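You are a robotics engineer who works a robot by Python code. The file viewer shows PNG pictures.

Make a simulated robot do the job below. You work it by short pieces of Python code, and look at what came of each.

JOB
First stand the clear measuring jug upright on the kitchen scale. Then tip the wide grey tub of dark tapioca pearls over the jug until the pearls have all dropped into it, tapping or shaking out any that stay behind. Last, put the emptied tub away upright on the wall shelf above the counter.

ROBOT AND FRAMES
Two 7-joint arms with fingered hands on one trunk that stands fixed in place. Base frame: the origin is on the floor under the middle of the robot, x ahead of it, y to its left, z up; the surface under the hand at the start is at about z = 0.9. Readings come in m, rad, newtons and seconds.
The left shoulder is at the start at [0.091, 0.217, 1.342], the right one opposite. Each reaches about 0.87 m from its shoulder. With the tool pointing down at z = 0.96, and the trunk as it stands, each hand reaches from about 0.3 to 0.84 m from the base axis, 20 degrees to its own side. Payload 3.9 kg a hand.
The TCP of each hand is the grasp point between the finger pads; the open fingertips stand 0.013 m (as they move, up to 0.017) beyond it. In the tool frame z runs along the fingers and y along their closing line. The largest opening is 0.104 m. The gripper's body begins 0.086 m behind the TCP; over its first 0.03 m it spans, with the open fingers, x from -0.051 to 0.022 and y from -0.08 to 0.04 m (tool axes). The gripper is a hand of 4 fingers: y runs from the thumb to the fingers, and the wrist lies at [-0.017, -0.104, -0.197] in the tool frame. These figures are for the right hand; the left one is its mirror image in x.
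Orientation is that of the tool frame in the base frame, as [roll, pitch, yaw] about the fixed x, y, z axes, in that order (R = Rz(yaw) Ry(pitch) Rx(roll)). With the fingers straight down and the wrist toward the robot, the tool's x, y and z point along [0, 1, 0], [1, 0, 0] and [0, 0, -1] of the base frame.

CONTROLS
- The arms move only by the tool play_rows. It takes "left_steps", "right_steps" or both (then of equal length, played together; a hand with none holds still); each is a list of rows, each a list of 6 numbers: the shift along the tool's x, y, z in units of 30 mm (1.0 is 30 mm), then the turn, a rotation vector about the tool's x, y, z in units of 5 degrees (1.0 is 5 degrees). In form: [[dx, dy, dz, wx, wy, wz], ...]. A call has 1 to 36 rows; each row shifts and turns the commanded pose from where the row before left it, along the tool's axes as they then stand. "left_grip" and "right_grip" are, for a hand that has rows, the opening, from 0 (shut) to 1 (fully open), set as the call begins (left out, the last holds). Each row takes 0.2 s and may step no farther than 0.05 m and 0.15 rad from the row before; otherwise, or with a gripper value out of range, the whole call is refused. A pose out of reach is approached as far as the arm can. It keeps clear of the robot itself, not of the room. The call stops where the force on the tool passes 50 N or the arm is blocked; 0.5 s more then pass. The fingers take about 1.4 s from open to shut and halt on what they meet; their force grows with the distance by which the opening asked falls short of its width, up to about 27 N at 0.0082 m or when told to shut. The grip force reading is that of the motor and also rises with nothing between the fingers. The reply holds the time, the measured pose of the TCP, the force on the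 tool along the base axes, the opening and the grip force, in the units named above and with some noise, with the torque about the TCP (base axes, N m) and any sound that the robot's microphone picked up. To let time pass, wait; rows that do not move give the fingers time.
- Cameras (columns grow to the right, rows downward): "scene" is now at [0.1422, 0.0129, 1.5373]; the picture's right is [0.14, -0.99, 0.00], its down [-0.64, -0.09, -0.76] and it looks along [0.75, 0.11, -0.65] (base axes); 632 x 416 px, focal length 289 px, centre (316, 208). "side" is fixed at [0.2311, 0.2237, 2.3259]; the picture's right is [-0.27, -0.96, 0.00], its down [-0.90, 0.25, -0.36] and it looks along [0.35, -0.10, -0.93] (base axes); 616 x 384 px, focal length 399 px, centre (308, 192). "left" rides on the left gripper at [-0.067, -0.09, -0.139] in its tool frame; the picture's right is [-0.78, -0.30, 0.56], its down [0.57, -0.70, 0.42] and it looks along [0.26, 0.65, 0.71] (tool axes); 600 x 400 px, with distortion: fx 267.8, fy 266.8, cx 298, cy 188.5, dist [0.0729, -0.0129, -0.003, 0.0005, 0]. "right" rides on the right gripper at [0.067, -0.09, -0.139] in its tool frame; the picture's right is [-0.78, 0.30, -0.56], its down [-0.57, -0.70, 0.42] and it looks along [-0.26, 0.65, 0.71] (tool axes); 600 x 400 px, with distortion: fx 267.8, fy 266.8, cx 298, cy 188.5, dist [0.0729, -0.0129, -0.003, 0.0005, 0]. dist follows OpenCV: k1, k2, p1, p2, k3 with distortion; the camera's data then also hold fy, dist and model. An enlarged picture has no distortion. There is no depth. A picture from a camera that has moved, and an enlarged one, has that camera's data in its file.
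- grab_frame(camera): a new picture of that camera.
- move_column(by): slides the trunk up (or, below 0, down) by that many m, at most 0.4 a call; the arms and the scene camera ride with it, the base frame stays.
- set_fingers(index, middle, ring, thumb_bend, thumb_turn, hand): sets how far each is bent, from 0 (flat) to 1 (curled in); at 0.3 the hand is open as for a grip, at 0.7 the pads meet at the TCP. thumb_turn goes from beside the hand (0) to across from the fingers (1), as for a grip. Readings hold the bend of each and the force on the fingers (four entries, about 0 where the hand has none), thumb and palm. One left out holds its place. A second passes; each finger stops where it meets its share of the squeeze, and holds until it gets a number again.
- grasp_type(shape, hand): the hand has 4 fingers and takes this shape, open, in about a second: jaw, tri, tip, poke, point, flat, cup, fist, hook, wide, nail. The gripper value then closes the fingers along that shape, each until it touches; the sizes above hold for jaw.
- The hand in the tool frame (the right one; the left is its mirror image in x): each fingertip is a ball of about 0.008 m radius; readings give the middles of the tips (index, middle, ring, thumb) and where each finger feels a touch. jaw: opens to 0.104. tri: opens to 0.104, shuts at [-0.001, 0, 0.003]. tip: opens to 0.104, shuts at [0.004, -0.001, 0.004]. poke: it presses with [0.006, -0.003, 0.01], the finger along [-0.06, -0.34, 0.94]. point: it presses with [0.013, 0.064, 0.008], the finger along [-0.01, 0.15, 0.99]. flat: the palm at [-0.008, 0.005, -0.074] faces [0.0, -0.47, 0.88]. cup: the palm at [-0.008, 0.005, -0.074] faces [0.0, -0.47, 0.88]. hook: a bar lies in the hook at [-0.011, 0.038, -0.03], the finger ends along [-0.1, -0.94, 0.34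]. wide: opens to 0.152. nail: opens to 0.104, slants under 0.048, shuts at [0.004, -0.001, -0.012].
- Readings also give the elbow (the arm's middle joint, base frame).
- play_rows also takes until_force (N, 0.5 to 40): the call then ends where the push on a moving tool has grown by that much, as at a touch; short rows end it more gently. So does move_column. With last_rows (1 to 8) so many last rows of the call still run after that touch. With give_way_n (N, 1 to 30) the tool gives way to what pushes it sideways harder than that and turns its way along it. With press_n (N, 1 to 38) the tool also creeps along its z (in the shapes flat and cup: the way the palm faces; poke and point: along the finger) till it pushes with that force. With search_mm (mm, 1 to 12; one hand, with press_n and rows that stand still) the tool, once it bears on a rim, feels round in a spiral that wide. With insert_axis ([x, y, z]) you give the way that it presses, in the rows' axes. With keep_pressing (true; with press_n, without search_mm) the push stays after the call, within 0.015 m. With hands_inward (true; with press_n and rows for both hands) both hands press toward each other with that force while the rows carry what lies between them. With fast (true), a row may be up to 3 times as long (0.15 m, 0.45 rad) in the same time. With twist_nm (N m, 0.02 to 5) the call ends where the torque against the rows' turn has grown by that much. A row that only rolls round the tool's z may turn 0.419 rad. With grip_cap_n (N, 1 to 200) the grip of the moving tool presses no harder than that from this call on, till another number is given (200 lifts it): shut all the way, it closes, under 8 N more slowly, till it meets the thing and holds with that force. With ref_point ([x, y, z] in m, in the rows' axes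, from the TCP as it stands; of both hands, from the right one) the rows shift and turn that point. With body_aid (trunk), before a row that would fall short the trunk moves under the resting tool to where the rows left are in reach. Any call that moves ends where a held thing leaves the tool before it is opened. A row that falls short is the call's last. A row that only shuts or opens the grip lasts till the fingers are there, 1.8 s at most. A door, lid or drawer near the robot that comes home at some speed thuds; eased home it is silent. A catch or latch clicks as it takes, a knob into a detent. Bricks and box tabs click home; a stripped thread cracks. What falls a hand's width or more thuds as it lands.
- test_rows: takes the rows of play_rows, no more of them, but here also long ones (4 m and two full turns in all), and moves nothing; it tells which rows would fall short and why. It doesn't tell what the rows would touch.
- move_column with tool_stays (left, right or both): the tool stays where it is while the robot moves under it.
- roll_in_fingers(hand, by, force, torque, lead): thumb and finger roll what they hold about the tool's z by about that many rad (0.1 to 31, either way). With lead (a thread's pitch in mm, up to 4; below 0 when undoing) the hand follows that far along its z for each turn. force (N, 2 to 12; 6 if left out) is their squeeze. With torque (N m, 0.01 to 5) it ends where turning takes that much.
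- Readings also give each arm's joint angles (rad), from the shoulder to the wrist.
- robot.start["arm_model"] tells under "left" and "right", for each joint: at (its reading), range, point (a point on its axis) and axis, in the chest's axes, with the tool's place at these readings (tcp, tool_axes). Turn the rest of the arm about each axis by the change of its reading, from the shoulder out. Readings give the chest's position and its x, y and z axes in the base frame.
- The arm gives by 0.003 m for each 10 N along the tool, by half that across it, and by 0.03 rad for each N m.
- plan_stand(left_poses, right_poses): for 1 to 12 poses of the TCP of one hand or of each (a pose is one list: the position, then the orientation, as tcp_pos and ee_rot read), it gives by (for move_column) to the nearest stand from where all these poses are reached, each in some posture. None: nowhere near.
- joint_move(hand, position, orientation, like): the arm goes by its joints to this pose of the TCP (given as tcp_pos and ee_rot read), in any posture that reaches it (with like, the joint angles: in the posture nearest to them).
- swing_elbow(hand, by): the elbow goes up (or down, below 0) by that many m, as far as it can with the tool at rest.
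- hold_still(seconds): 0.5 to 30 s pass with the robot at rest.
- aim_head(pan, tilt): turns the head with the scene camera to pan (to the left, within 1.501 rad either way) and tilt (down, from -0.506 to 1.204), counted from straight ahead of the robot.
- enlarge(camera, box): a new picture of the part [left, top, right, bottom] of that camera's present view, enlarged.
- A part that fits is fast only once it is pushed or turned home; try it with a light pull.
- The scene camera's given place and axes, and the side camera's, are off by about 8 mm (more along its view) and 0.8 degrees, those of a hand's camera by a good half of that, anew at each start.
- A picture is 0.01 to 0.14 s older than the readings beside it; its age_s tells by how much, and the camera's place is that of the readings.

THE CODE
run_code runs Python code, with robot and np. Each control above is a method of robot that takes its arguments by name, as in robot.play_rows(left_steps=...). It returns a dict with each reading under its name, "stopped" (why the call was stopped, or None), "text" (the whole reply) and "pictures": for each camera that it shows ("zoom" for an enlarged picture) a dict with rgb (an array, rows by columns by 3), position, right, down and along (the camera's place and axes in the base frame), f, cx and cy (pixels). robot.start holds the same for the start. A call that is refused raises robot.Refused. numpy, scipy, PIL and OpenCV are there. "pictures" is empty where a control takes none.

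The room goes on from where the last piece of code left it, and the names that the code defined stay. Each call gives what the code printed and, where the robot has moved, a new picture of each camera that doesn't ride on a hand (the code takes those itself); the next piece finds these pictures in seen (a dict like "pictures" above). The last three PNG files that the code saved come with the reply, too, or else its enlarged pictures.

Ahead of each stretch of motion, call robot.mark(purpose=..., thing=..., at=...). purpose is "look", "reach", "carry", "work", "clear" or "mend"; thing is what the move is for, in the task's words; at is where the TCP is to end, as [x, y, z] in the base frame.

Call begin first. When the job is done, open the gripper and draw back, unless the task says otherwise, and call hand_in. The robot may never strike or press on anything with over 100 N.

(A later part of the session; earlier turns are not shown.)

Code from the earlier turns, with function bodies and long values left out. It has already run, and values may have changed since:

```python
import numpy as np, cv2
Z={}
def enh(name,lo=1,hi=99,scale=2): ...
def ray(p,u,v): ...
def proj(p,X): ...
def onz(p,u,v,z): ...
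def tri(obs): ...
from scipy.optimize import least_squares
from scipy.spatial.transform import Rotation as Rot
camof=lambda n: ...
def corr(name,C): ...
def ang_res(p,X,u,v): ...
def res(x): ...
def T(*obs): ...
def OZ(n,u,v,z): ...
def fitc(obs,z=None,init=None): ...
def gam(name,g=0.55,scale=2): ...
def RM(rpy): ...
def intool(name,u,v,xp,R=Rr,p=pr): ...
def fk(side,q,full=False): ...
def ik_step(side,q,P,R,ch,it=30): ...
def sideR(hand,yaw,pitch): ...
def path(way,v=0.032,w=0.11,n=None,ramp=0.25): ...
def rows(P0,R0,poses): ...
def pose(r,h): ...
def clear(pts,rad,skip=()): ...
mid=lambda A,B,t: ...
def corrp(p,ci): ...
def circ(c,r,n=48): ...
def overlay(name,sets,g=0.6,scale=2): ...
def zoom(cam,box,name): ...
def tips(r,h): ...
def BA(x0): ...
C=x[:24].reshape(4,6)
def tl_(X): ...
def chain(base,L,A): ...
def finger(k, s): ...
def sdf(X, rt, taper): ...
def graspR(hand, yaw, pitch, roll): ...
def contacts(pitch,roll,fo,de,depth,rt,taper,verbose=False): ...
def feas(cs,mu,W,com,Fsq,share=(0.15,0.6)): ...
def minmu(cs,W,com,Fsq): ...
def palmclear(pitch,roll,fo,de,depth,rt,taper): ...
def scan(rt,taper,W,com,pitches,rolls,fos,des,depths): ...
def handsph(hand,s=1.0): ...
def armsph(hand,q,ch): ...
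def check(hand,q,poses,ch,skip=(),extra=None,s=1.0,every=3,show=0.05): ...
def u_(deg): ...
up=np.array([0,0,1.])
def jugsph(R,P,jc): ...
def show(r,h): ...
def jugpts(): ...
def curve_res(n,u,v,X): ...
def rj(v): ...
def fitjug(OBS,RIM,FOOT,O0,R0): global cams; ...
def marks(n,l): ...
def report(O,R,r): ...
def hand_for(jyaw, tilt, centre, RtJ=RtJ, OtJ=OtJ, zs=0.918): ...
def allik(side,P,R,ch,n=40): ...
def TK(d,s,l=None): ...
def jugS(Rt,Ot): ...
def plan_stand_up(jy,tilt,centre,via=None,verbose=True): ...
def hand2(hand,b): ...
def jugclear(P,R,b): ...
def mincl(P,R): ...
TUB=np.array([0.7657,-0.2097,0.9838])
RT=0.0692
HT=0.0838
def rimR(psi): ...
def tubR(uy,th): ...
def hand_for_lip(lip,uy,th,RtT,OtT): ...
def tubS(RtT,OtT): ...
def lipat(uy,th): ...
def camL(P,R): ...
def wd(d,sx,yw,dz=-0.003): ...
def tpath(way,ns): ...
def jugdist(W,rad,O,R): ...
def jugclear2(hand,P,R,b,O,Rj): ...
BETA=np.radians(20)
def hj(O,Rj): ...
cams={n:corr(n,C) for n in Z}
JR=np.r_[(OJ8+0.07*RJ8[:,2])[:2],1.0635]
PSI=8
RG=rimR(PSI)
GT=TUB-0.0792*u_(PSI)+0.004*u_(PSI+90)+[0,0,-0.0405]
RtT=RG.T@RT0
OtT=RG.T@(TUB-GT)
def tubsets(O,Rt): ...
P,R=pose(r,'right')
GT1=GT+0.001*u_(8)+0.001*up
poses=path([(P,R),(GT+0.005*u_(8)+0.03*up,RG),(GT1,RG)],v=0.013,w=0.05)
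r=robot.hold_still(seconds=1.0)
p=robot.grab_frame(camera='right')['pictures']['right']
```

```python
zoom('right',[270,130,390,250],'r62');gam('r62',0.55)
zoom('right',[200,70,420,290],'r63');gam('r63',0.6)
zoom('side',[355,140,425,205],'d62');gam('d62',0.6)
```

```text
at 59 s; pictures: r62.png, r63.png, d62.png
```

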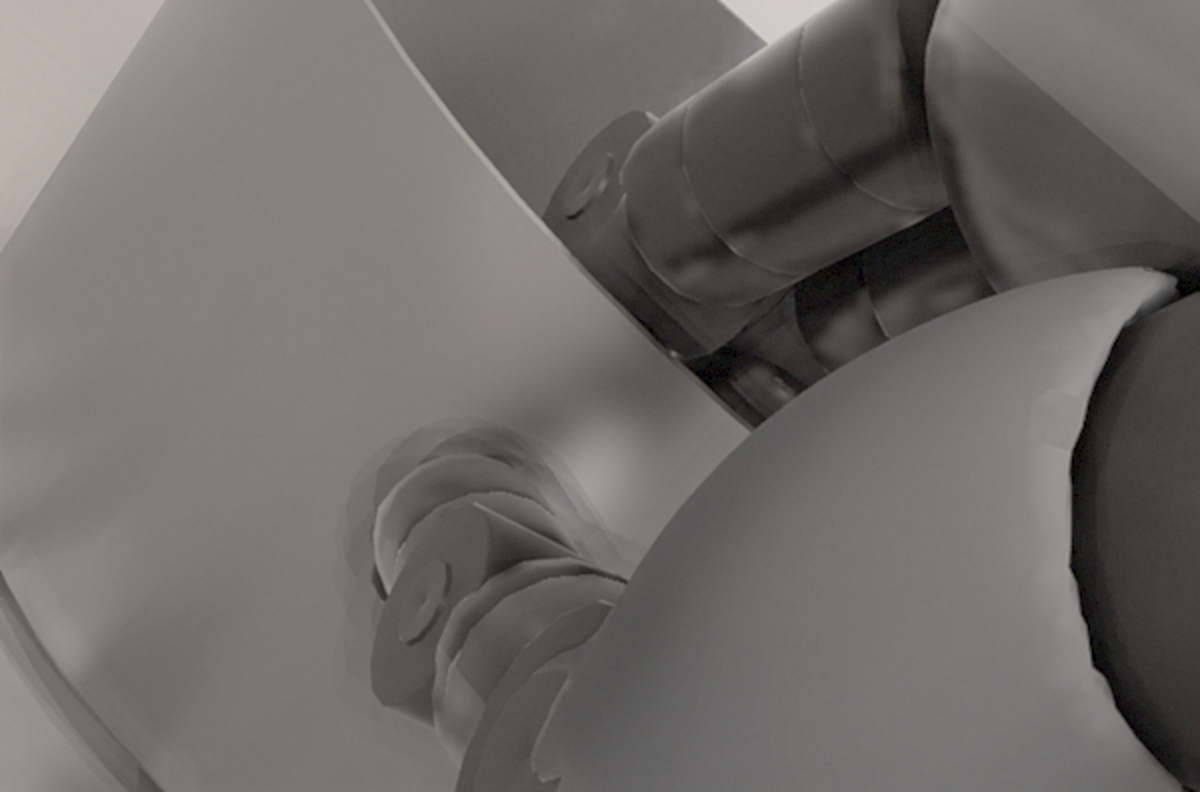

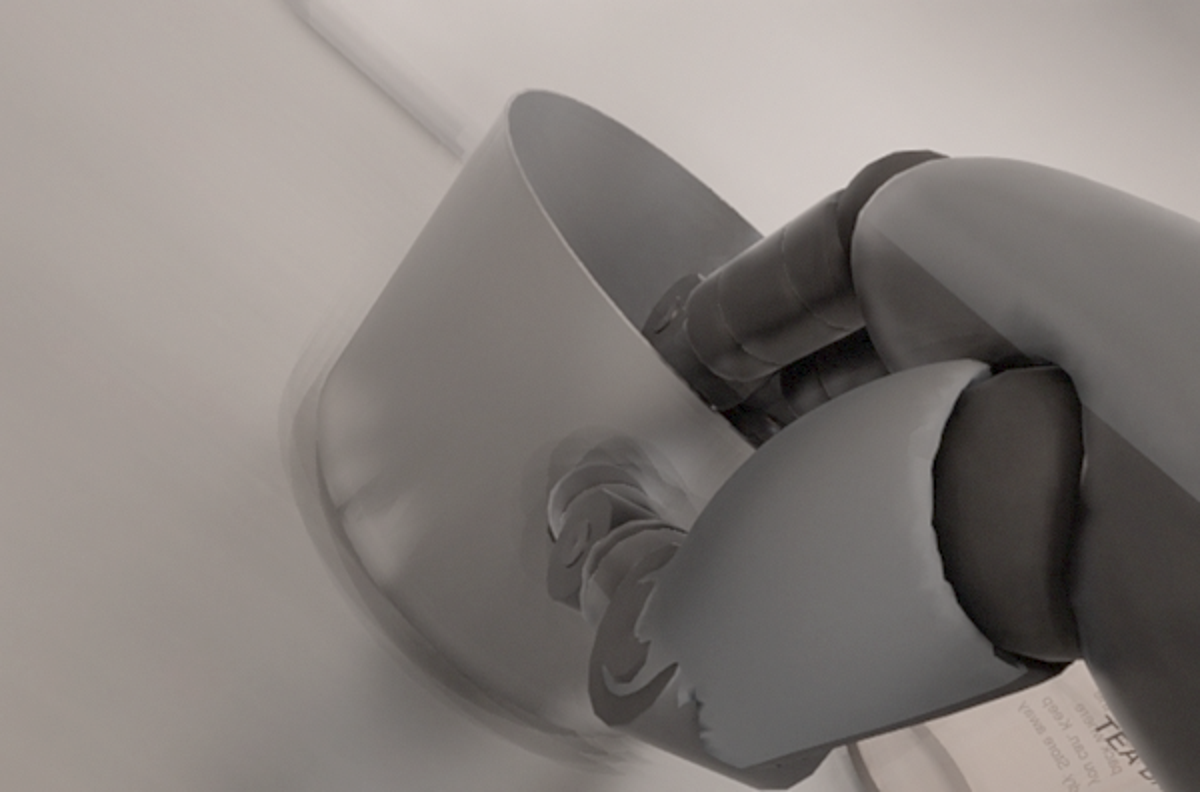

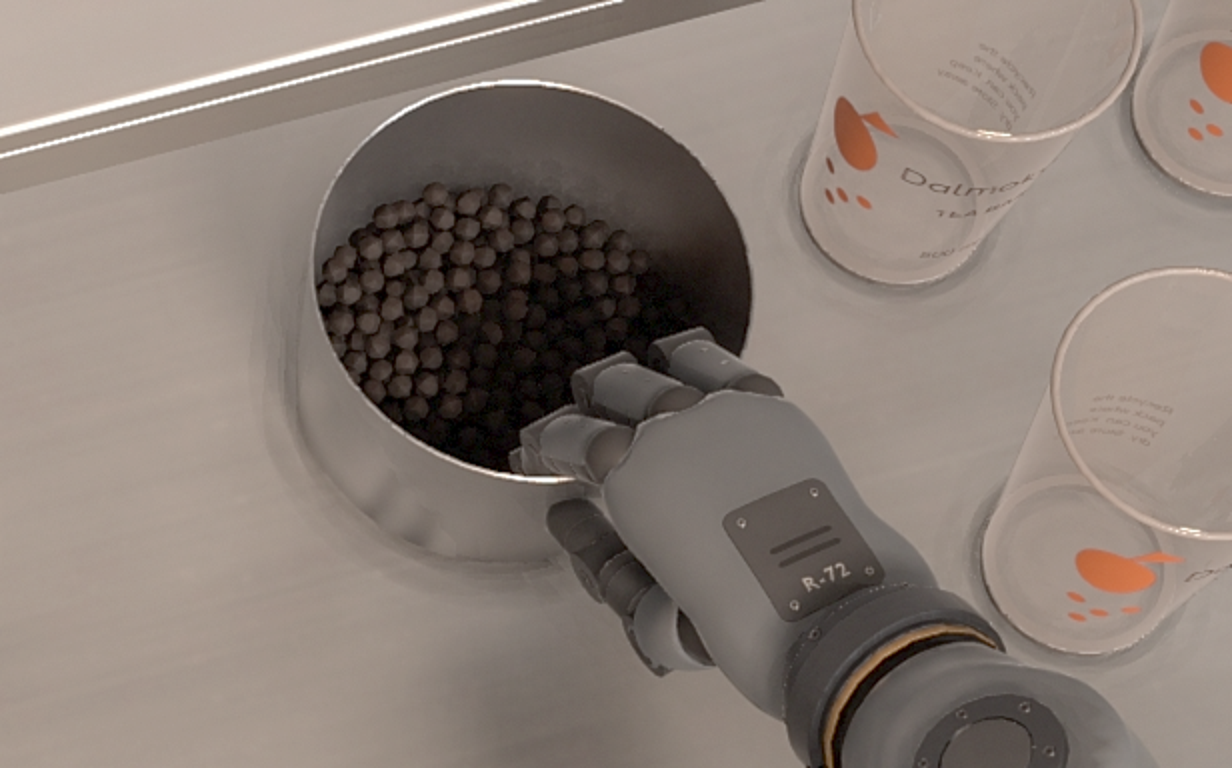

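```python
robot.mark(purpose='carry',thing='wide grey tub of tapioca pearls',at=[0.685,-0.215,0.98])
P,R=pose(r,'right')
poses=path([(P,R),(P+np.array([-0.003,0.002,0.035]),R)],n=6)
r=robot.play_rows(right_steps=rows(P,R,poses)+[[0]*6]*2)
show(r,'right')
zoom('right',[200,70,420,290],'r64');gam('r64',0.6)
zoom('side',[355,135,425,200],'d64');gam('d64',0.6)
zoom('scene',[385,215,475,295],'s64');gam('s64',0.6)
```

```text
t 61.4 stopped None
  tcp_pos [0.6865, -0.2174, 0.9805]
  ee_rot [2.795, 0.0, 1.707]
  ft_force [-0.6, -0.3, -4.5]
  torque [-0.02, 0.34, 0.0]
  width 0.0044
  gripper_force 14.2
  bend [0.57, 0.6, 0.55, 0.76, 1.0]
  finger forces [9.6, 3.6, 1.1, 0.1, 14.0, 0.0]
  fingertips [[0.009, 0.0232, 0.0034], [-0.0107, 0.0208, 0.0038], [-0.0324, 0.028, 0.0003], [0.0078, 0.0123, -0.0099]]
  joint angles [0.728, 0.88, -1.367, 1.248, -0.396, -0.38, 1.908]
  elbow [0.2591, -0.4055, 1.2968]
  right_touch [[0.0126, 0.0317, -0.0313], [-0.0133, 0.0159, 0.0023], [-0.0341, 0.0225, -0.0018], [0.0039, 0.0154, -0.0028]]
  chest [0.0021, -0.0002, 1.4314]
at 61 s; pictures: scene, side, r64.png, d64.png, s64.png
```

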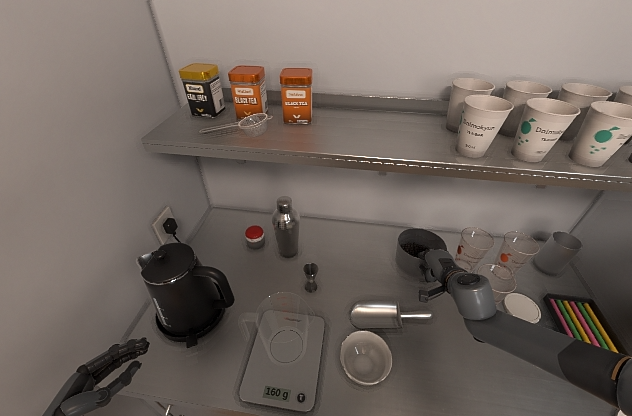

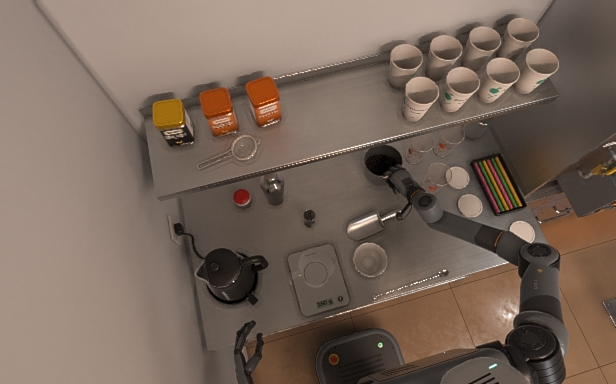

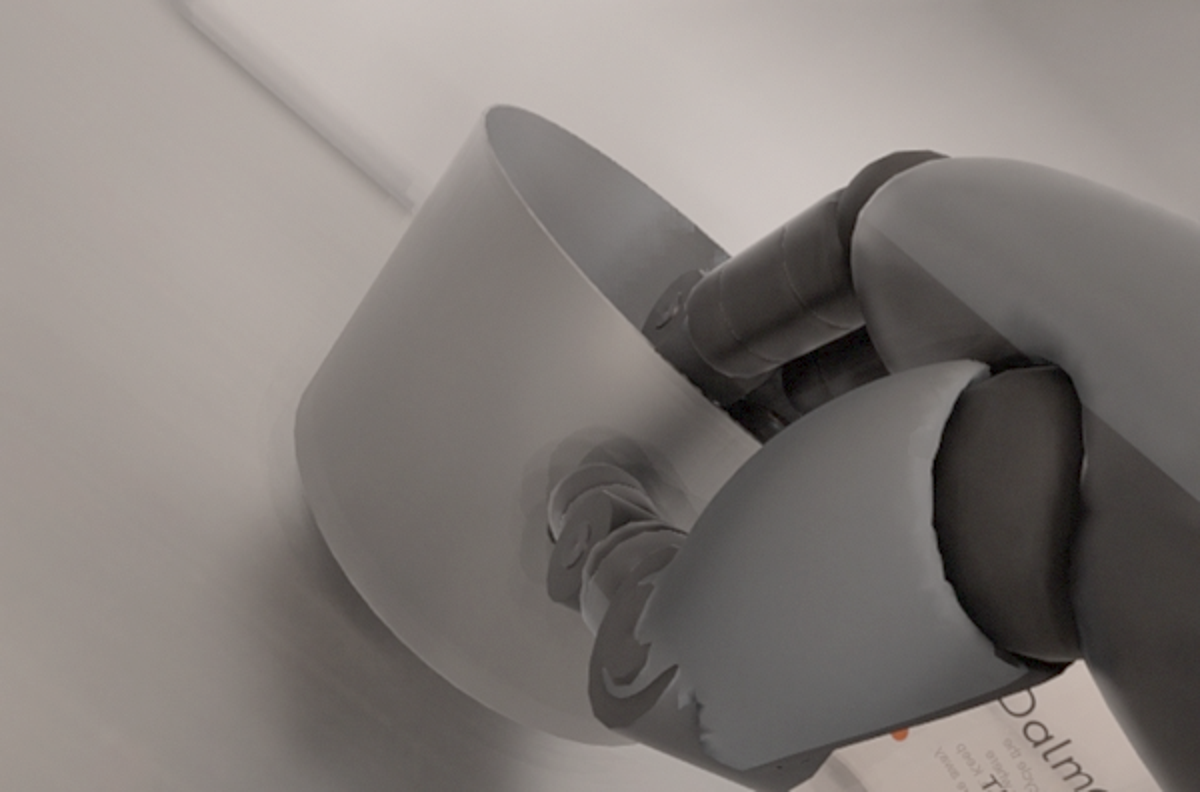

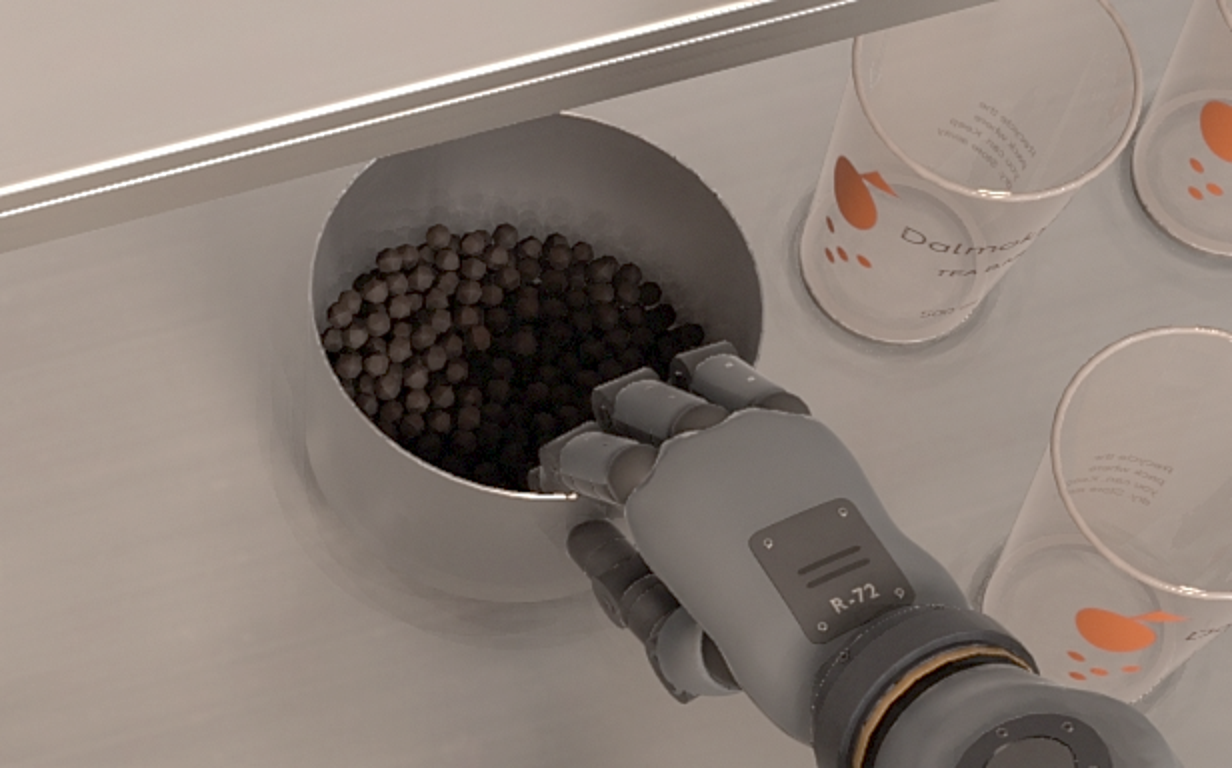

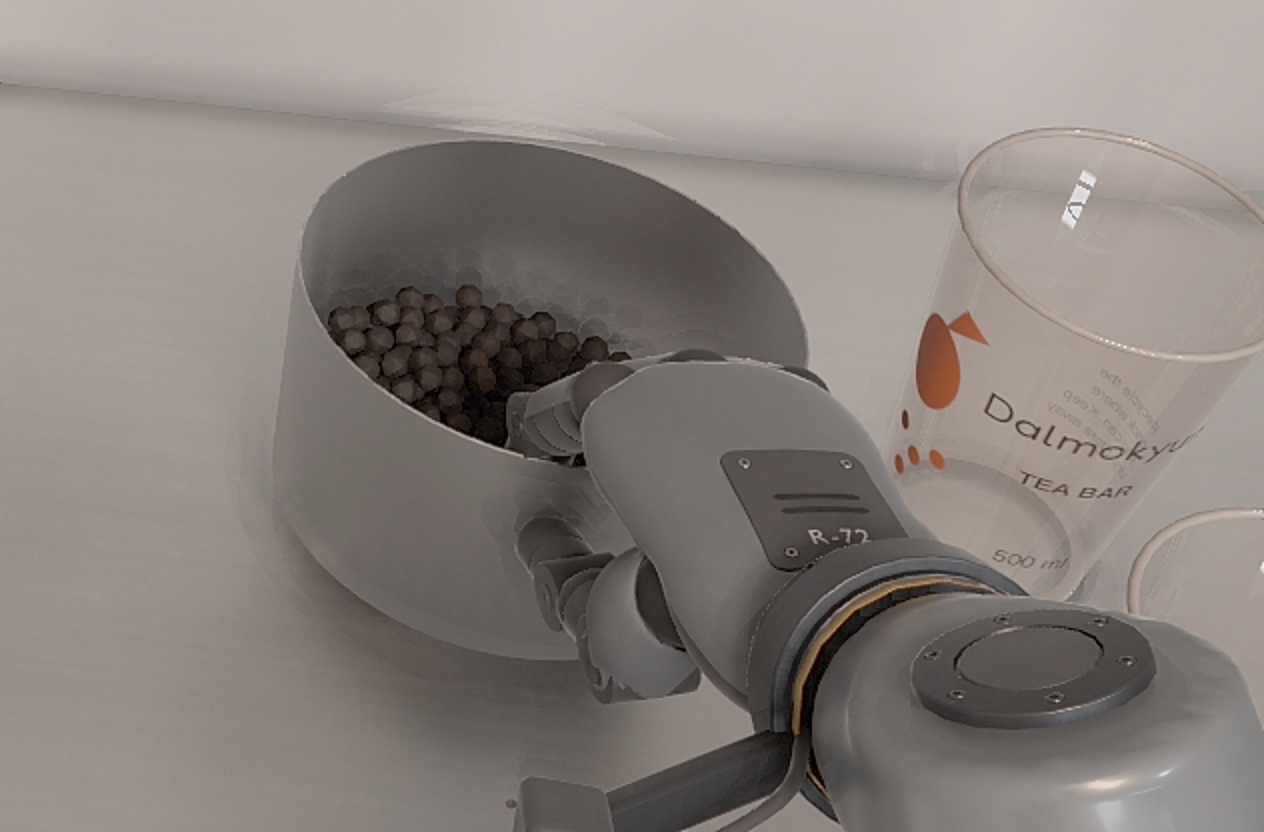

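```python
def fittub(RIM,FOOT,O0,R0,rf=None):
    global cams
    cams={n:corr(n,C) for n in Z}
    def rj(v):
        R=Rot.from_rotvec(R0[:,0]*v[3]+R0[:,1]*v[4]).as_matrix()@R0;o=v[:3]
        out=[curve_res(n,u,w,circ((0,0,0),RT,720)@R.T+o) for n,u,w in RIM]
        out+=[curve_res(n,u,w,circ((0,0,-HT+0.004),(rf or v[5]),720)@R.T+o) for n,u,w in FOOT]
        return out+[(v[5]-0.0644)*10]
    s_=least_squares(rj,np.r_[O0,0,0,0.0644],loss='soft_l1',x_scale=[.001]*3+[.01,.01,.001]);print('res',s_.fun.round(1),'rf',s_.x[5])
    v=s_.x
    return v[:3],Rot.from_rotvec(R0[:,0]*v[3]+R0[:,1]*v[4]).as_matrix()@R0
P,R=pose(r,'right')
RIM=[('r64',*a) for a in [(497,105),(486,122),(500,165),(540,225),(590,283),(640,331),(700,390),(540,115),(600,152),(660,196),(730,257)]]+[('d64',*a) for a in [(375,160),(330,212),(311,290),(328,360),(380,430),(450,477),(540,496),(562,114),(640,137),(710,190),(755,260),(762,320)]]+[('s64',*a) for a in [(345,175),(302,245),(325,325),(400,400),(480,443),(525,457),(470,140),(560,147),(650,177),(740,235),(795,300),(808,350)]]
FOOT=[('r64',*a) for a in [(296,430),(310,505),(350,580),(410,650),(480,703),(560,740),(610,745)]]+[('s64',*a) for a in [(273,480),(310,565),(400,622),(520,658)]]
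O1,R1=fittub(RIM,FOOT,R@OtT+P,R@RtT)
print(O1,R1,'tilt',np.degrees(np.arccos(R1[2,2])))
OtT1=R.T@(O1-P);RtT1=R.T@R1;print(OtT1,RtT1)
for n in('r64','d64','s64'):overlay(n,tubsets(O1,R1),0.6)
```

```text
res [-0.4 -0.7 -0.1  0.  -0.2 -0.7 -0.5  0.2 -0.1  0.2  0.   0.5  1.   0.7  0.  -0.3  0.3 -0.2 -0.3 -0.1 -0.6 -0.1 -1.  -0.1 -0.2 -0.2  0.2  0.6  0.5
 -0.2  0.4  0.2 -0.3  0.4  0.1 -2.  -0.4  0.6  1.2  1.1  0.9 -0.1 -1.4  1.9 -0.3 -0.6  0. ] rf 0.06583362312762575
[ 0.7671 -0.212   1.0154] [[-0.1353 -0.9867  0.0898]
 [ 0.9908 -0.1357  0.0021]
 [ 0.0102  0.0893  0.996 ]] tilt 5.15456841234374
[-0.0056  0.0876 -0.0054] [[ 0.9999 -0.0004 -0.0102]
 [ 0.0039 -0.9065  0.4223]
 [-0.0094 -0.4223 -0.9064]]
at 61 s; pictures: r64.png, d64.png, s64.png
```

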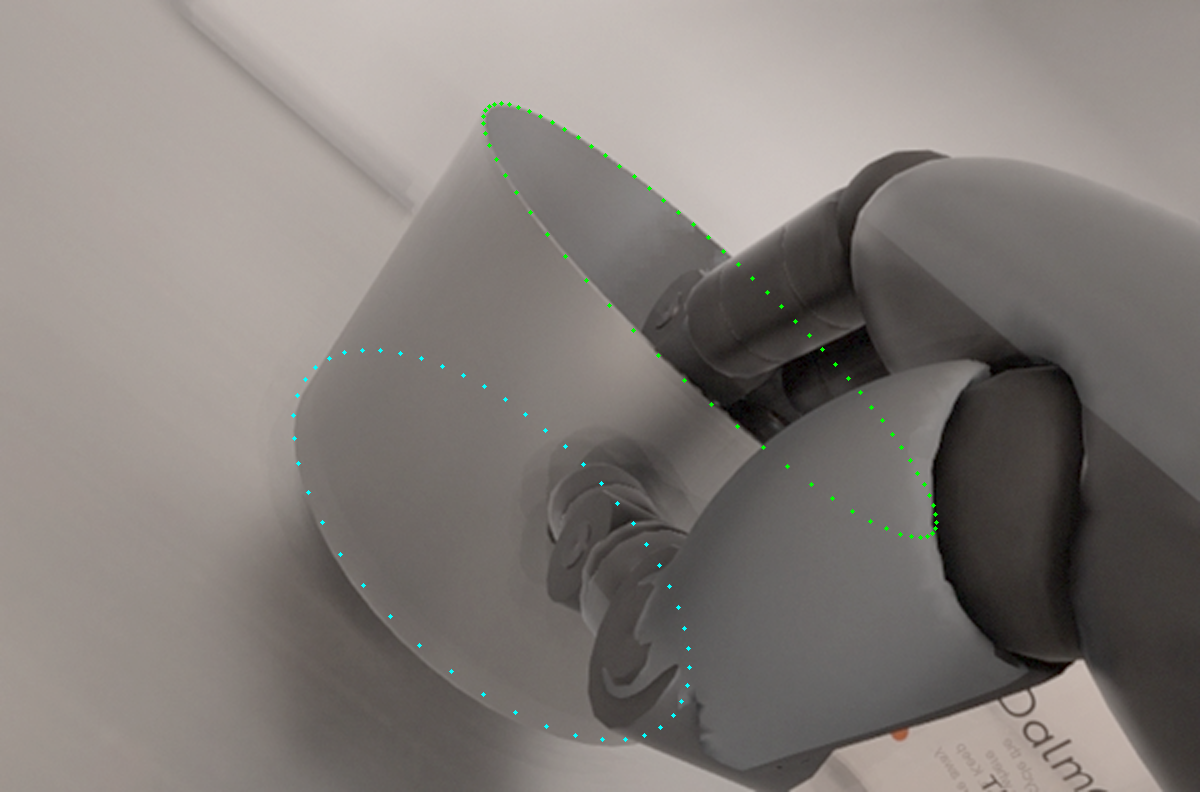

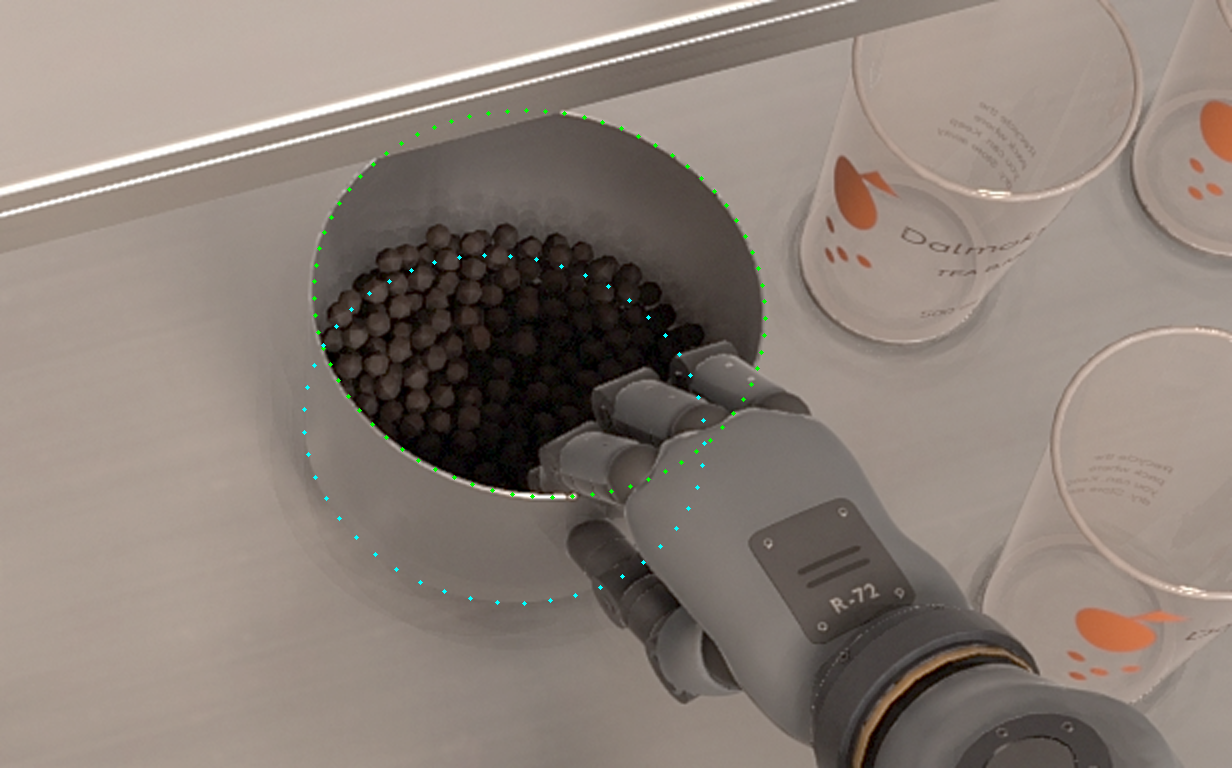

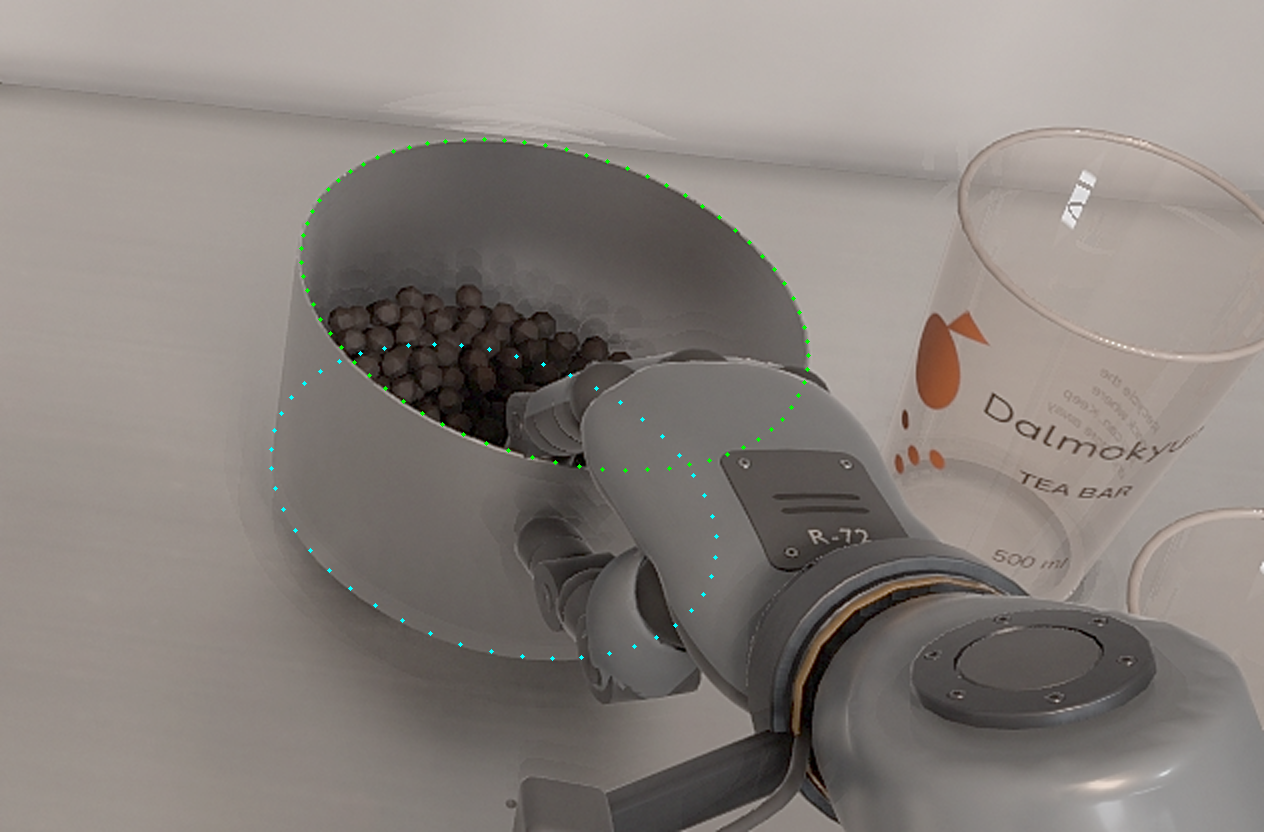

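```python
from scipy.optimize import linprog
ct=dict(th=(0.0039,0.0154,-0.0028),ir=(0.0126,0.0317,-0.0313),it=(0.009,0.018,0.003),mt=(-0.0133,0.0159,0.0023),rt=(-0.0341,0.0225,-0.0018))
cc={k:RtT1.T@(np.array(v)-OtT1) for k,v in ct.items()}
for k,v in cc.items():print(k,v.round(4),np.hypot(*v[:2]).round(4),np.degrees(np.arctan2(v[1],v[0])).round(1))
def need(gam_,th,mu,mp=0.27,mt=0.17):
    d=np.array([np.cos(np.radians(gam_)),-np.sin(np.radians(gam_)),0]);t=np.radians(th)
    g=9.81*(d*np.sin(t)-up*np.cos(t))
    f=np.interp(th,[0,65,80,100],[1,1,0.5,0.0])
    cp=d*np.interp(th,[0,25,60,80],[0,0.003,0.04,0.052])+up*np.interp(th,[0,25,60,80],[-0.07,-0.07,-0.055,-0.05])
    W=np.r_[(mp*f+mt)*g,np.cross(cp,mp*f*g)+np.cross(-0.055*up,mt*g)]
    A=[];c=[]
    for k,p in cc.items():
        n=np.r_[p[:2],0];n/=np.linalg.norm(n);tn=np.cross(up,n)
        if k=='th':n=-n
        for a in np.arange(12)*np.pi/6:
            F=n+mu*(np.cos(a)*tn+np.sin(a)*up);A.append(np.r_[F,np.cross(p,F)]);c.append(1. if k=='th' else 1e-3)
    s=linprog(c,A_eq=np.array(A).T,b_eq=-W,bounds=(0,None))
    return s.x[:12].sum() if s.success else np.inf
for mu in(0.5,0.8,1.1):
    print('mu',mu)
    for g_ in(0,15,30,45,60,90):print('  lip',g_,[round(need(g_,th,mu),1) for th in(0,15,30,45,60,70,80,90,110,130)])
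```

```text
th [ 0.0092  0.0644 -0.033 ] 0.065 81.8
ir [ 0.0183  0.0616 -0.0004] 0.0643 73.5
it [ 0.0143  0.0596 -0.0372] 0.0613 76.5
mt [-0.008   0.0618 -0.0372] 0.0623 97.4
rt [-0.0287  0.0575 -0.0305] 0.0643 116.5
mu 0.5
  lip 0 [np.float64(9.5), np.float64(10.4), np.float64(10.5), np.float64(9.9), np.float64(8.7), np.float64(6.9), np.float64(4.4), np.float64(4.9), np.float64(7.6), np.float64(12.1)]
  lip 15 [np.float64(9.5), np.float64(9.8), np.float64(9.6), np.float64(8.8), np.float64(7.7), np.float64(5.8), np.float64(3.4), np.float64(5.5), np.float64(8.5), np.float64(12.9)]
  lip 30 [np.float64(9.5), np.float64(9.2), np.float64(8.5), np.float64(7.6), np.float64(6.4), np.float64(4.4), np.float64(3.4), np.float64(5.7), np.float64(9.2), np.float64(13.6)]
  lip 45 [np.float64(9.5), np.float64(8.6), np.float64(7.4), np.float64(6.3), np.float64(4.9), np.float64(2.9), np.float64(2.9), np.float64(5.9), np.float64(9.8), np.float64(14.0)]
  lip 60 [np.float64(9.5), np.float64(8.0), np.float64(6.4), np.float64(5.1), np.float64(3.4), np.float64(1.4), np.float64(2.1), np.float64(6.1), np.float64(10.0), np.float64(14.2)]
  lip 90 [np.float64(9.5), np.float64(7.2), np.float64(4.8), np.float64(2.9), np.float64(0.8), np.float64(0.0), np.float64(0.4), np.float64(6.0), np.float64(9.9), np.float64(14.1)]
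mu 0.8
  lip 0 [np.float64(9.0), np.float64(9.5), np.float64(9.4), np.float64(8.8), np.float64(8.0), np.float64(6.4), np.float64(4.1), np.float64(4.5), np.float64(6.6), np.float64(10.3)]
  lip 15 [np.float64(9.0), np.float64(9.0), np.float64(8.5), np.float64(8.0), np.float64(7.0), np.float64(5.3), np.float64(3.1), np.float64(5.1), np.float64(7.3), np.float64(10.9)]
  lip 30 [np.float64(9.0), np.float64(8.4), np.float64(7.5), np.float64(6.9), np.float64(5.8), np.float64(4.1), np.float64(3.1), np.float64(5.3), np.float64(7.8), np.float64(11.3)]
  lip 45 [np.float64(9.0), np.float64(7.9), np.float64(6.5), np.float64(5.8), np.float64(4.5), np.float64(2.7), np.float64(2.7), np.float64(5.3), np.float64(8.1), np.float64(11.6)]
  lip 60 [np.float64(9.0), np.float64(7.4), np.float64(5.6), np.float64(4.6), np.float64(3.1), np.float64(1.3), np.float64(1.9), np.float64(5.2), np.float64(8.2), np.float64(11.7)]
  lip 90 [np.float64(9.0), np.float64(6.7), np.float64(4.3), np.float64(2.6), np.float64(0.7), np.float64(0.0), np.float64(0.3), np.float64(5.0), np.float64(8.2), np.float64(11.6)]
mu 1.1
  lip 0 [np.float64(8.4), np.float64(8.5), np.float64(8.4), np.float64(8.2), np.float64(7.4), np.float64(5.9), np.float64(3.8), np.float64(4.2), np.float64(5.8), np.float64(8.8)]
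  lip 15 [np.float64(8.4), np.float64(8.0), np.float64(7.6), np.float64(7.3), np.float64(6.5), np.float64(4.9), np.float64(2.9), np.float64(4.7), np.float64(6.3), np.float64(9.3)]
  lip 30 [np.float64(8.4), np.float64(7.5), np.float64(6.8), np.float64(6.4), np.float64(5.4), np.float64(3.8), np.float64(2.9), np.float64(4.9), np.float64(6.7), np.float64(9.6)]
  lip 45 [np.float64(8.4), np.float64(7.0), np.float64(6.0), np.float64(5.3), np.float64(4.2), np.float64(2.5), np.float64(2.5), np.float64(4.7), np.float64(6.9), np.float64(9.7)]
  lip 60 [np.float64(8.4), np.float64(6.6), np.float64(5.1), np.float64(4.3), np.float64(2.9), np.float64(1.2), np.float64(1.7), np.float64(4.5), np.float64(6.9), np.float64(9.7)]
  lip 90 [np.float64(8.4), np.float64(6.1), np.float64(3.8), np.float64(2.4), np.float64(0.6), np.float64(0.0), np.float64(0.1), np.float64(4.0), np.float64(6.7), np.float64(9.5)]
at 61 s; pictures: none, as the robot has not moved
```

```python
def Rz_(a):return Rot.from_euler('z',a,degrees=True).as_matrix()
def lipat2(uy,th):
    back=np.interp(th,[45,60,75,90,120],[0.026,0.018,0.016,0.018,0.016]);h=np.interp(th,[45,60,75,90,120],[0.052,0.034,0.021,0.012,0.009])
    return JR-back*u_(uy)+h*up
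def tubjug(O,Rt):
    # least distance of the tub's shell to the jug's rim ring (and spout)
    X=np.concatenate([circ((0,0,-HT*t),RT-0.0035*t,120) for t in np.linspace(0,1,22)])@Rt.T+O
    J=circ(JR,0.0597,120);J=np.r_[J,[JR+u_(-85)*0.07]]
    from scipy.spatial import cKDTree
    return cKDTree(J).query(X)[0].min()
print([ (j['range']) for j in robot.start['arm_model']['right']['joints']] if 'joints' in robot.start['arm_model']['right'] else robot.start['arm_model']['right'])
q0=np.array(r['right_joint angles']);ch=np.array(r['chest position'])
for g_,uy in((0,160),(12,150),(12,160),(12,140),(25,140)):
    RtG=RtT1@Rz_(-g_)
    A,RA=hand_for_lip(lipat2(uy,45),uy,45,RtG,OtT1)
    way=[(P,R),(P+np.array([-0.02,0.015,0.05]),mid(R,RA,0.05)),(np.array([0.60,-0.11,1.12]),mid(R,RA,0.45)),(A,RA)]
    poses=path(way)+[hand_for_lip(lipat2(uy,th),uy,th,RtG,OtT1) for th in range(50,126,5)]
    print('gamma',g_,'uy',uy,len(poses))
    check('right',q0,poses,ch,skip=('tub',),extra=tubS(RtT1,OtT1),s=2,every=5)
    print([round(tubjug(lipat2(uy,th)-RT*tubR(uy,th)[:,0],tubR(uy,th)),4) for th in range(45,126,10)])
```

```text
{'at': [1.63171, 1.08367, -0.52081, 1.62001, 1.34251, -2.0101, 0.77091], 'range': [[-1.15192, 2.96706], [-0.40143, 2.56563], [-2.56563, 2.56563], [0.03491, 2.51327], [-2.86234, 2.86234], [-2.00713, 2.00713], [-3.00197, 3.00197]], 'point': [[0.0697, -0.1536, 0.0001], [0.0902, -0.2166, 0.0209], [0.1516, -0.274, 0.0426], [0.3035, -0.3901, 0.1153], [0.3536, -0.3401, 0.2035], [0.4487, -0.2381, 0.3986], [0.4818, -0.2381, 0.3546]], 'axis': [[-0.0001, -0.9553, 0.2955], [0.0611, -0.295, -0.9536], [0.7069, -0.6617, 0.2499], [-0.6416, -0.4511, 0.6203], [0.2625, 0.6307, 0.7303], [0.5567, -0.7171, 0.4192], [0.6017, 0.0002, -0.7987]], 'slides': [False, False, False, False, False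, False, False], 'tcp': [0.5531, -0.2213, 0.202], 'tool_axes': [[-0.0002, 1.0, 0.0], [1.0, 0.0002, -0.0002], [-0.0002, 0.0, -1.0]]}
gamma 0 uy 160 34
0 [ 0.685 -0.217  0.984] q [ 0.73  0.89 -1.37  1.27 -0.38 -0.39  1.89] elb [ 0.26 -0.41  1.3 ] wr [ 0.52 -0.26  1.13] err 0.0000
5 [ 0.64  -0.171  1.077] q [ 0.81  1.13 -1.43  1.73 -0.35 -0.54  1.72] elb [ 0.25 -0.45  1.35] wr [ 0.47 -0.23  1.21] err 0.0000
10 [ 0.576 -0.07   1.126] q [ 0.86  1.14 -1.49  1.94 -0.65 -0.51  1.47] elb [ 0.25 -0.45  1.36] wr [ 0.41 -0.17  1.24] err 0.0000
15 [0.529 0.017 1.131] q [ 0.96  1.02 -1.59  1.95 -0.79 -0.43  1.22] elb [ 0.28 -0.42  1.36] wr [ 0.39 -0.12  1.24] err 0.0000
20 [0.511 0.031 1.132] q [ 0.94  0.95 -1.66  1.97 -0.94 -0.62  1.02] elb [ 0.29 -0.41  1.34] wr [ 0.35 -0.1   1.21] err 0.0000
25 [0.49  0.038 1.139] q [ 0.87  0.85 -1.72  1.91 -1.2  -0.87  0.77] elb [ 0.28 -0.39  1.31] wr [ 0.31 -0.08  1.17] err 0.0000
30 [0.462 0.049 1.148] q [ 0.81  0.75 -1.76  1.79 -1.46 -1.05  0.52] elb [ 0.28 -0.37  1.28] wr [ 0.28 -0.07  1.12] err 0.0000
33 [0.442 0.056 1.149] q [ 0.79  0.68 -1.78  1.69 -1.62 -1.13  0.39] elb [ 0.28 -0.36  1.27] wr [ 0.27 -0.07  1.08] err 0.0000
{'glassA': (0.046, 0), 'scooph': (0.036, 0), 'jug': (0.009, 32), 'spout': (0.017, 33), 'handle': (0.041, 33), 'counter': (0.03, 0), 'bracket': (0.025, 8)}
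[np.float64(0.0155), np.float64(0.0128), np.float64(0.0112), np.float64(0.011), np.float64(0.0131), np.float64(0.0168), np.float64(0.0229), np.float64(0.0278), np.float64(0.0267)]
gamma 12 uy 150 35
0 [ 0.685 -0.217  0.984] q [ 0.73  0.89 -1.37  1.27 -0.38 -0.39  1.89] elb [ 0.26 -0.41  1.3 ] wr [ 0.52 -0.26  1.13] err 0.0000
5 [ 0.644 -0.176  1.07 ] q [ 0.84  1.11 -1.46  1.7  -0.29 -0.54  1.7 ] elb [ 0.25 -0.45  1.36] wr [ 0.48 -0.23  1.21] err 0.0000
10 [ 0.581 -0.083  1.128] q [ 0.99  1.17 -1.59  1.98 -0.41 -0.55  1.35] elb [ 0.26 -0.45  1.39] wr [ 0.42 -0.17  1.26] err 0.0000
15 [ 0.526 -0.005  1.142] q [ 1.15  1.09 -1.74  2.09 -0.43 -0.53  1.01] elb [ 0.29 -0.42  1.41] wr [ 0.39 -0.12  1.27] err 0.0000
20 [0.505 0.016 1.145] q [ 1.19  1.01 -1.83  2.14 -0.48 -0.71  0.83] elb [ 0.31 -0.41  1.4 ] wr [ 0.35 -0.09  1.26] err 0.0000
25 [0.48  0.031 1.153] q [ 1.15  0.82 -1.92  2.13 -0.65 -1.12  0.53] elb [ 0.33 -0.37  1.37] wr [ 0.29 -0.06  1.23] err 0.0000
30 [0.449 0.048 1.162] q [ 1.07  0.62 -1.99  2.   -0.85 -1.4   0.21] elb [ 0.33 -0.33  1.32] wr [ 0.24 -0.03  1.18] err 0.0000
34 [0.421 0.065 1.162] q [ 1.    0.49 -2.04  1.84 -1.04 -1.53 -0.03] elb [ 0.32 -0.3   1.29] wr [ 0.21 -0.01  1.13] err 0.0000
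{'glassA': (0.046, 0), 'scooph': (0.036, 0), 'jug': (0.009, 33), 'spout': (0.018, 33), 'handle': (0.046, 34), 'counter': (0.03, 0), 'bracket': (0.028, 8)}
[np.float64(0.0155), np.float64(0.0127), np.float64(0.0112), np.float64(0.011), np.float64(0.0131), np.float64(0.0168), np.float64(0.0228), np.float64(0.0278), np.float64(0.0267)]
gamma 12 uy 160 36
0 [ 0.685 -0.217  0.984] q [ 0.73  0.89 -1.37  1.27 -0.38 -0.39  1.89] elb [ 0.26 -0.41  1.3 ] wr [ 0.52 -0.26  1.13] err 0.0000
5 [ 0.645 -0.179  1.067] q [ 0.82  1.11 -1.44  1.68 -0.33 -0.5   1.72] elb [ 0.25 -0.45  1.35] wr [ 0.48 -0.23  1.21] err 0.0000
10 [ 0.589 -0.09   1.126] q [ 0.93  1.19 -1.52  1.91 -0.52 -0.4   1.44] elb [ 0.25 -0.45  1.38] wr [ 0.44 -0.19  1.25] err 0.0000
15 [ 0.546 -0.006  1.141] q [ 1.12  1.1  -1.66  1.95 -0.6  -0.27  1.16] elb [ 0.29 -0.43  1.4 ] wr [ 0.42 -0.14  1.27] err 0.0000
20 [0.53  0.025 1.144] q [ 1.22  1.04 -1.77  1.97 -0.63 -0.32  1.03] elb [ 0.31 -0.41  1.41] wr [ 0.41 -0.11  1.27] err 0.0000
25 [0.502 0.035 1.151] q [ 1.22  0.93 -1.91  2.06 -0.76 -0.77  0.72] elb [ 0.32 -0.39  1.4 ] wr [ 0.33 -0.09  1.24] err 0.0000
30 [0.472 0.046 1.161] q [ 1.12  0.79 -1.97  2.02 -0.95 -1.09  0.39] elb [ 0.33 -0.36  1.35] wr [ 0.28 -0.07  1.19] err 0.0000
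35 [0.434 0.06  1.162] q [ 1.01  0.64 -2.01  1.86 -1.2  -1.3   0.09] elb [ 0.32 -0.33  1.31] wr [ 0.24 -0.05  1.13] err 0.0000
{'glassA': (0.046, 0), 'scooph': (0.036, 0), 'jug': (0.009, 34), 'spout': (0.017, 35), 'handle': (0.041, 35), 'counter': (0.03, 0), 'bracket': (0.029, 8)}
[np.float64(0.0155), np.float64(0.0128), np.float64(0.0112), np.float64(0.011), np.float64(0.0131), np.float64(0.0168), np.float64(0.0229), np.float64(0.0278), np.float64(0.0267)]
gamma 12 uy 140 33
0 [ 0.685 -0.217  0.984] q [ 0.73  0.89 -1.37  1.27 -0.38 -0.39  1.89] elb [ 0.26 -0.41  1.3 ] wr [ 0.52 -0.26  1.13] err 0.0000
5 [ 0.638 -0.166  1.08 ] q [ 0.88  1.12 -1.49  1.76 -0.25 -0.6   1.65] elb [ 0.26 -0.44  1.36] wr [ 0.47 -0.21  1.22] err 0.0000
10 [ 0.561 -0.065  1.133] q [ 1.04  1.13 -1.65  2.08 -0.33 -0.73  1.24] elb [ 0.28 -0.44  1.39] wr [ 0.4  -0.14  1.27] err 0.0000
15 [0.495 0.    1.142] q [ 1.14  1.03 -1.78  2.21 -0.35 -0.82  0.92] elb [ 0.3  -0.41  1.39] wr [ 0.34 -0.09  1.27] err 0.0000
20 [0.475 0.017 1.148] q [ 1.14  0.84 -1.87  2.21 -0.45 -1.19  0.67] elb [ 0.33 -0.37  1.37] wr [ 0.29 -0.05  1.25] err 0.0000
25 [0.453 0.036 1.156] q [ 1.1   0.6  -1.96  2.08 -0.61 -1.52  0.36] elb [ 0.34 -0.32  1.33] wr [ 0.24 -0.01  1.21] err 0.0000
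30 [0.422 0.061 1.163] q [ 1.04  0.38 -2.04  1.88 -0.78 -1.72  0.03] elb [ 0.33 -0.26  1.29] wr [0.2  0.02 1.15] err 0.0000
32 [0.41  0.072 1.162] q [ 1.01  0.32 -2.07  1.78 -0.86 -1.76 -0.09] elb [ 0.33 -0.25  1.28] wr [0.19 0.03 1.13] err 0.0000
{'glassA': (0.046, 0), 'scooph': (0.036, 0), 'jug': (0.009, 31), 'spout': (0.017, 25), 'counter': (0.03, 0), 'bracket': (0.03, 7)}
[np.float64(0.0155), np.float64(0.0128), np.float64(0.0112), np.float64(0.011), np.float64(0.0131), np.float64(0.0168), np.float64(0.0229), np.float64(0.0278), np.float64(0.0267)]
gamma 25 uy 140 35
0 [ 0.685 -0.217  0.984] q [ 0.73  0.89 -1.37  1.27 -0.38 -0.39  1.89] elb [ 0.26 -0.41  1.3 ] wr [ 0.52 -0.26  1.13] err 0.0000
5 [ 0.644 -0.175  1.069] q [ 0.88  1.12 -1.5   1.71 -0.23 -0.54  1.66] elb [ 0.26 -0.44  1.36] wr [ 0.48 -0.23  1.22] err 0.0000
10 [ 0.579 -0.085  1.132] q [ 1.13  1.18 -1.69  2.03 -0.19 -0.57  1.23] elb [ 0.28 -0.44  1.42] wr [ 0.43 -0.16  1.28] err 0.0000
15 [ 0.517 -0.015  1.154] q [ 1.37  1.11 -1.87  2.19 -0.08 -0.58  0.84] elb [ 0.31 -0.42  1.45] wr [ 0.39 -0.11  1.31] err 0.0000
20 [0.494 0.007 1.159] q [ 1.43  1.   -1.94  2.26 -0.08 -0.81  0.68] elb [ 0.33 -0.39  1.45] wr [ 0.35 -0.07  1.31] err 0.0000
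25 [0.467 0.03  1.17 ] q [ 1.44  0.7  -2.01  2.27 -0.14 -1.35  0.47] elb [ 0.37 -0.32  1.43] wr [ 0.28 -0.01  1.28] err 0.0000
30 [0.434 0.057 1.179] q [ 1.41  0.36 -2.09  2.12 -0.2  -1.78  0.23] elb [ 0.38 -0.23  1.39] wr [0.22 0.04 1.23] err 0.0000
34 [0.405 0.081 1.176] q [ 1.36  0.12 -2.18  1.92 -0.26 -2.    0.02] elb [ 0.36 -0.17  1.35] wr [0.18 0.07 1.17] err 0.0000
{'glassA': (0.046, 0), 'scooph': (0.036, 0), 'jug': (0.009, 33), 'spout': (0.016, 27), 'counter': (0.03, 0), 'bracket': (0.035, 8)}
[np.float64(0.0155), np.float64(0.0128), np.float64(0.0112), np.float64(0.011), np.float64(0.0131), np.float64(0.0168), np.float64(0.0229), np.float64(0.0278), np.float64(0.0267)]
at 61 s; pictures: none, as the robot has not moved
```

```python
GAM,UY=12,160
RtG=RtT1@Rz_(-GAM)
A,RA=hand_for_lip(lipat2(UY,45)+0.014*up,UY,42,RtG,OtT1)
way=[(P,R),(P+np.array([-0.03,0.018,0.05]),mid(R,RA,0.05)),(np.array([0.585,-0.11,1.115]),mid(R,RA,0.42)),(A,RA)]
poses=path(way,v=0.027,w=0.095);print(len(poses),A)
check('right',q0,poses,ch,skip=('tub',),extra=tubS(RtT1,OtT1),s=2,every=4)
full=poses+[hand_for_lip(lipat2(UY,th),UY,th,RtG,OtT1) for th in range(53,126,8)]
print(robot.test_rows(right_steps=rows(P,R,full))['text'])
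print([round(np.degrees(np.arccos((b@RtT1)[2,2])),1) for a,b in poses])
```

```text
23 [0.5364 0.0223 1.1519]
0 [ 0.685 -0.217  0.983] q [ 0.73  0.89 -1.37  1.27 -0.38 -0.39  1.9 ] elb [ 0.26 -0.41  1.3 ] wr [ 0.52 -0.26  1.13] err 0.0000
4 [ 0.658 -0.2    1.029] q [ 0.76  1.04 -1.41  1.54 -0.31 -0.49  1.8 ] elb [ 0.25 -0.44  1.33] wr [ 0.5  -0.24  1.18] err 0.0000
8 [ 0.605 -0.142  1.095] q [ 0.83  1.19 -1.46  1.86 -0.4  -0.51  1.62] elb [ 0.24 -0.46  1.37] wr [ 0.44 -0.21  1.23] err 0.0000
12 [ 0.57  -0.08   1.128] q [ 0.92  1.2  -1.52  1.97 -0.49 -0.42  1.41] elb [ 0.25 -0.46  1.39] wr [ 0.42 -0.18  1.26] err 0.0000
16 [ 0.546 -0.022  1.147] q [ 1.08  1.15 -1.63  2.   -0.52 -0.3   1.2 ] elb [ 0.28 -0.44  1.4 ] wr [ 0.42 -0.15  1.28] err 0.0000
20 [0.537 0.017 1.152] q [ 1.2   1.07 -1.71  1.96 -0.53 -0.19  1.08] elb [ 0.3  -0.42  1.42] wr [ 0.43 -0.12  1.29] err 0.0000
22 [0.536 0.022 1.152] q [ 1.22  1.06 -1.71  1.95 -0.53 -0.18  1.06] elb [ 0.3  -0.41  1.42] wr [ 0.43 -0.12  1.29] err 0.0000
{'glassA': (0.046, 0), 'scooph': (0.035, 0), 'jug': (0.024, 22), 'spout': (0.047, 22), 'counter': (0.029, 0), 'bracket': (0.044, 10)}
every row is in reach
right fingertips at the last pose, as now bent (base frame): [[0.441, 0.079, 1.146], [0.431, 0.084, 1.163], [0.418, 0.098, 1.175], [0.427, 0.066, 1.145]]
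[np.float64(5.1), np.float64(5.0), np.float64(4.8), np.float64(4.6), np.float64(4.2), np.float64(4.3), np.float64(5.5), np.float64(7.9), np.float64(11.0), np.float64(14.3), np.float64(17.3), np.float64(20.2), np.float64(23.0), np.float64(25.8), np.float64(28.6), np.float64(31.3), np.float64(34.0), np.float64(36.5), np.float64(38.5), np.float64(40.1), np.float64(41.1), np.float64(41.8), np.float64(42.0)]
at 61 s; pictures: scene, side
```

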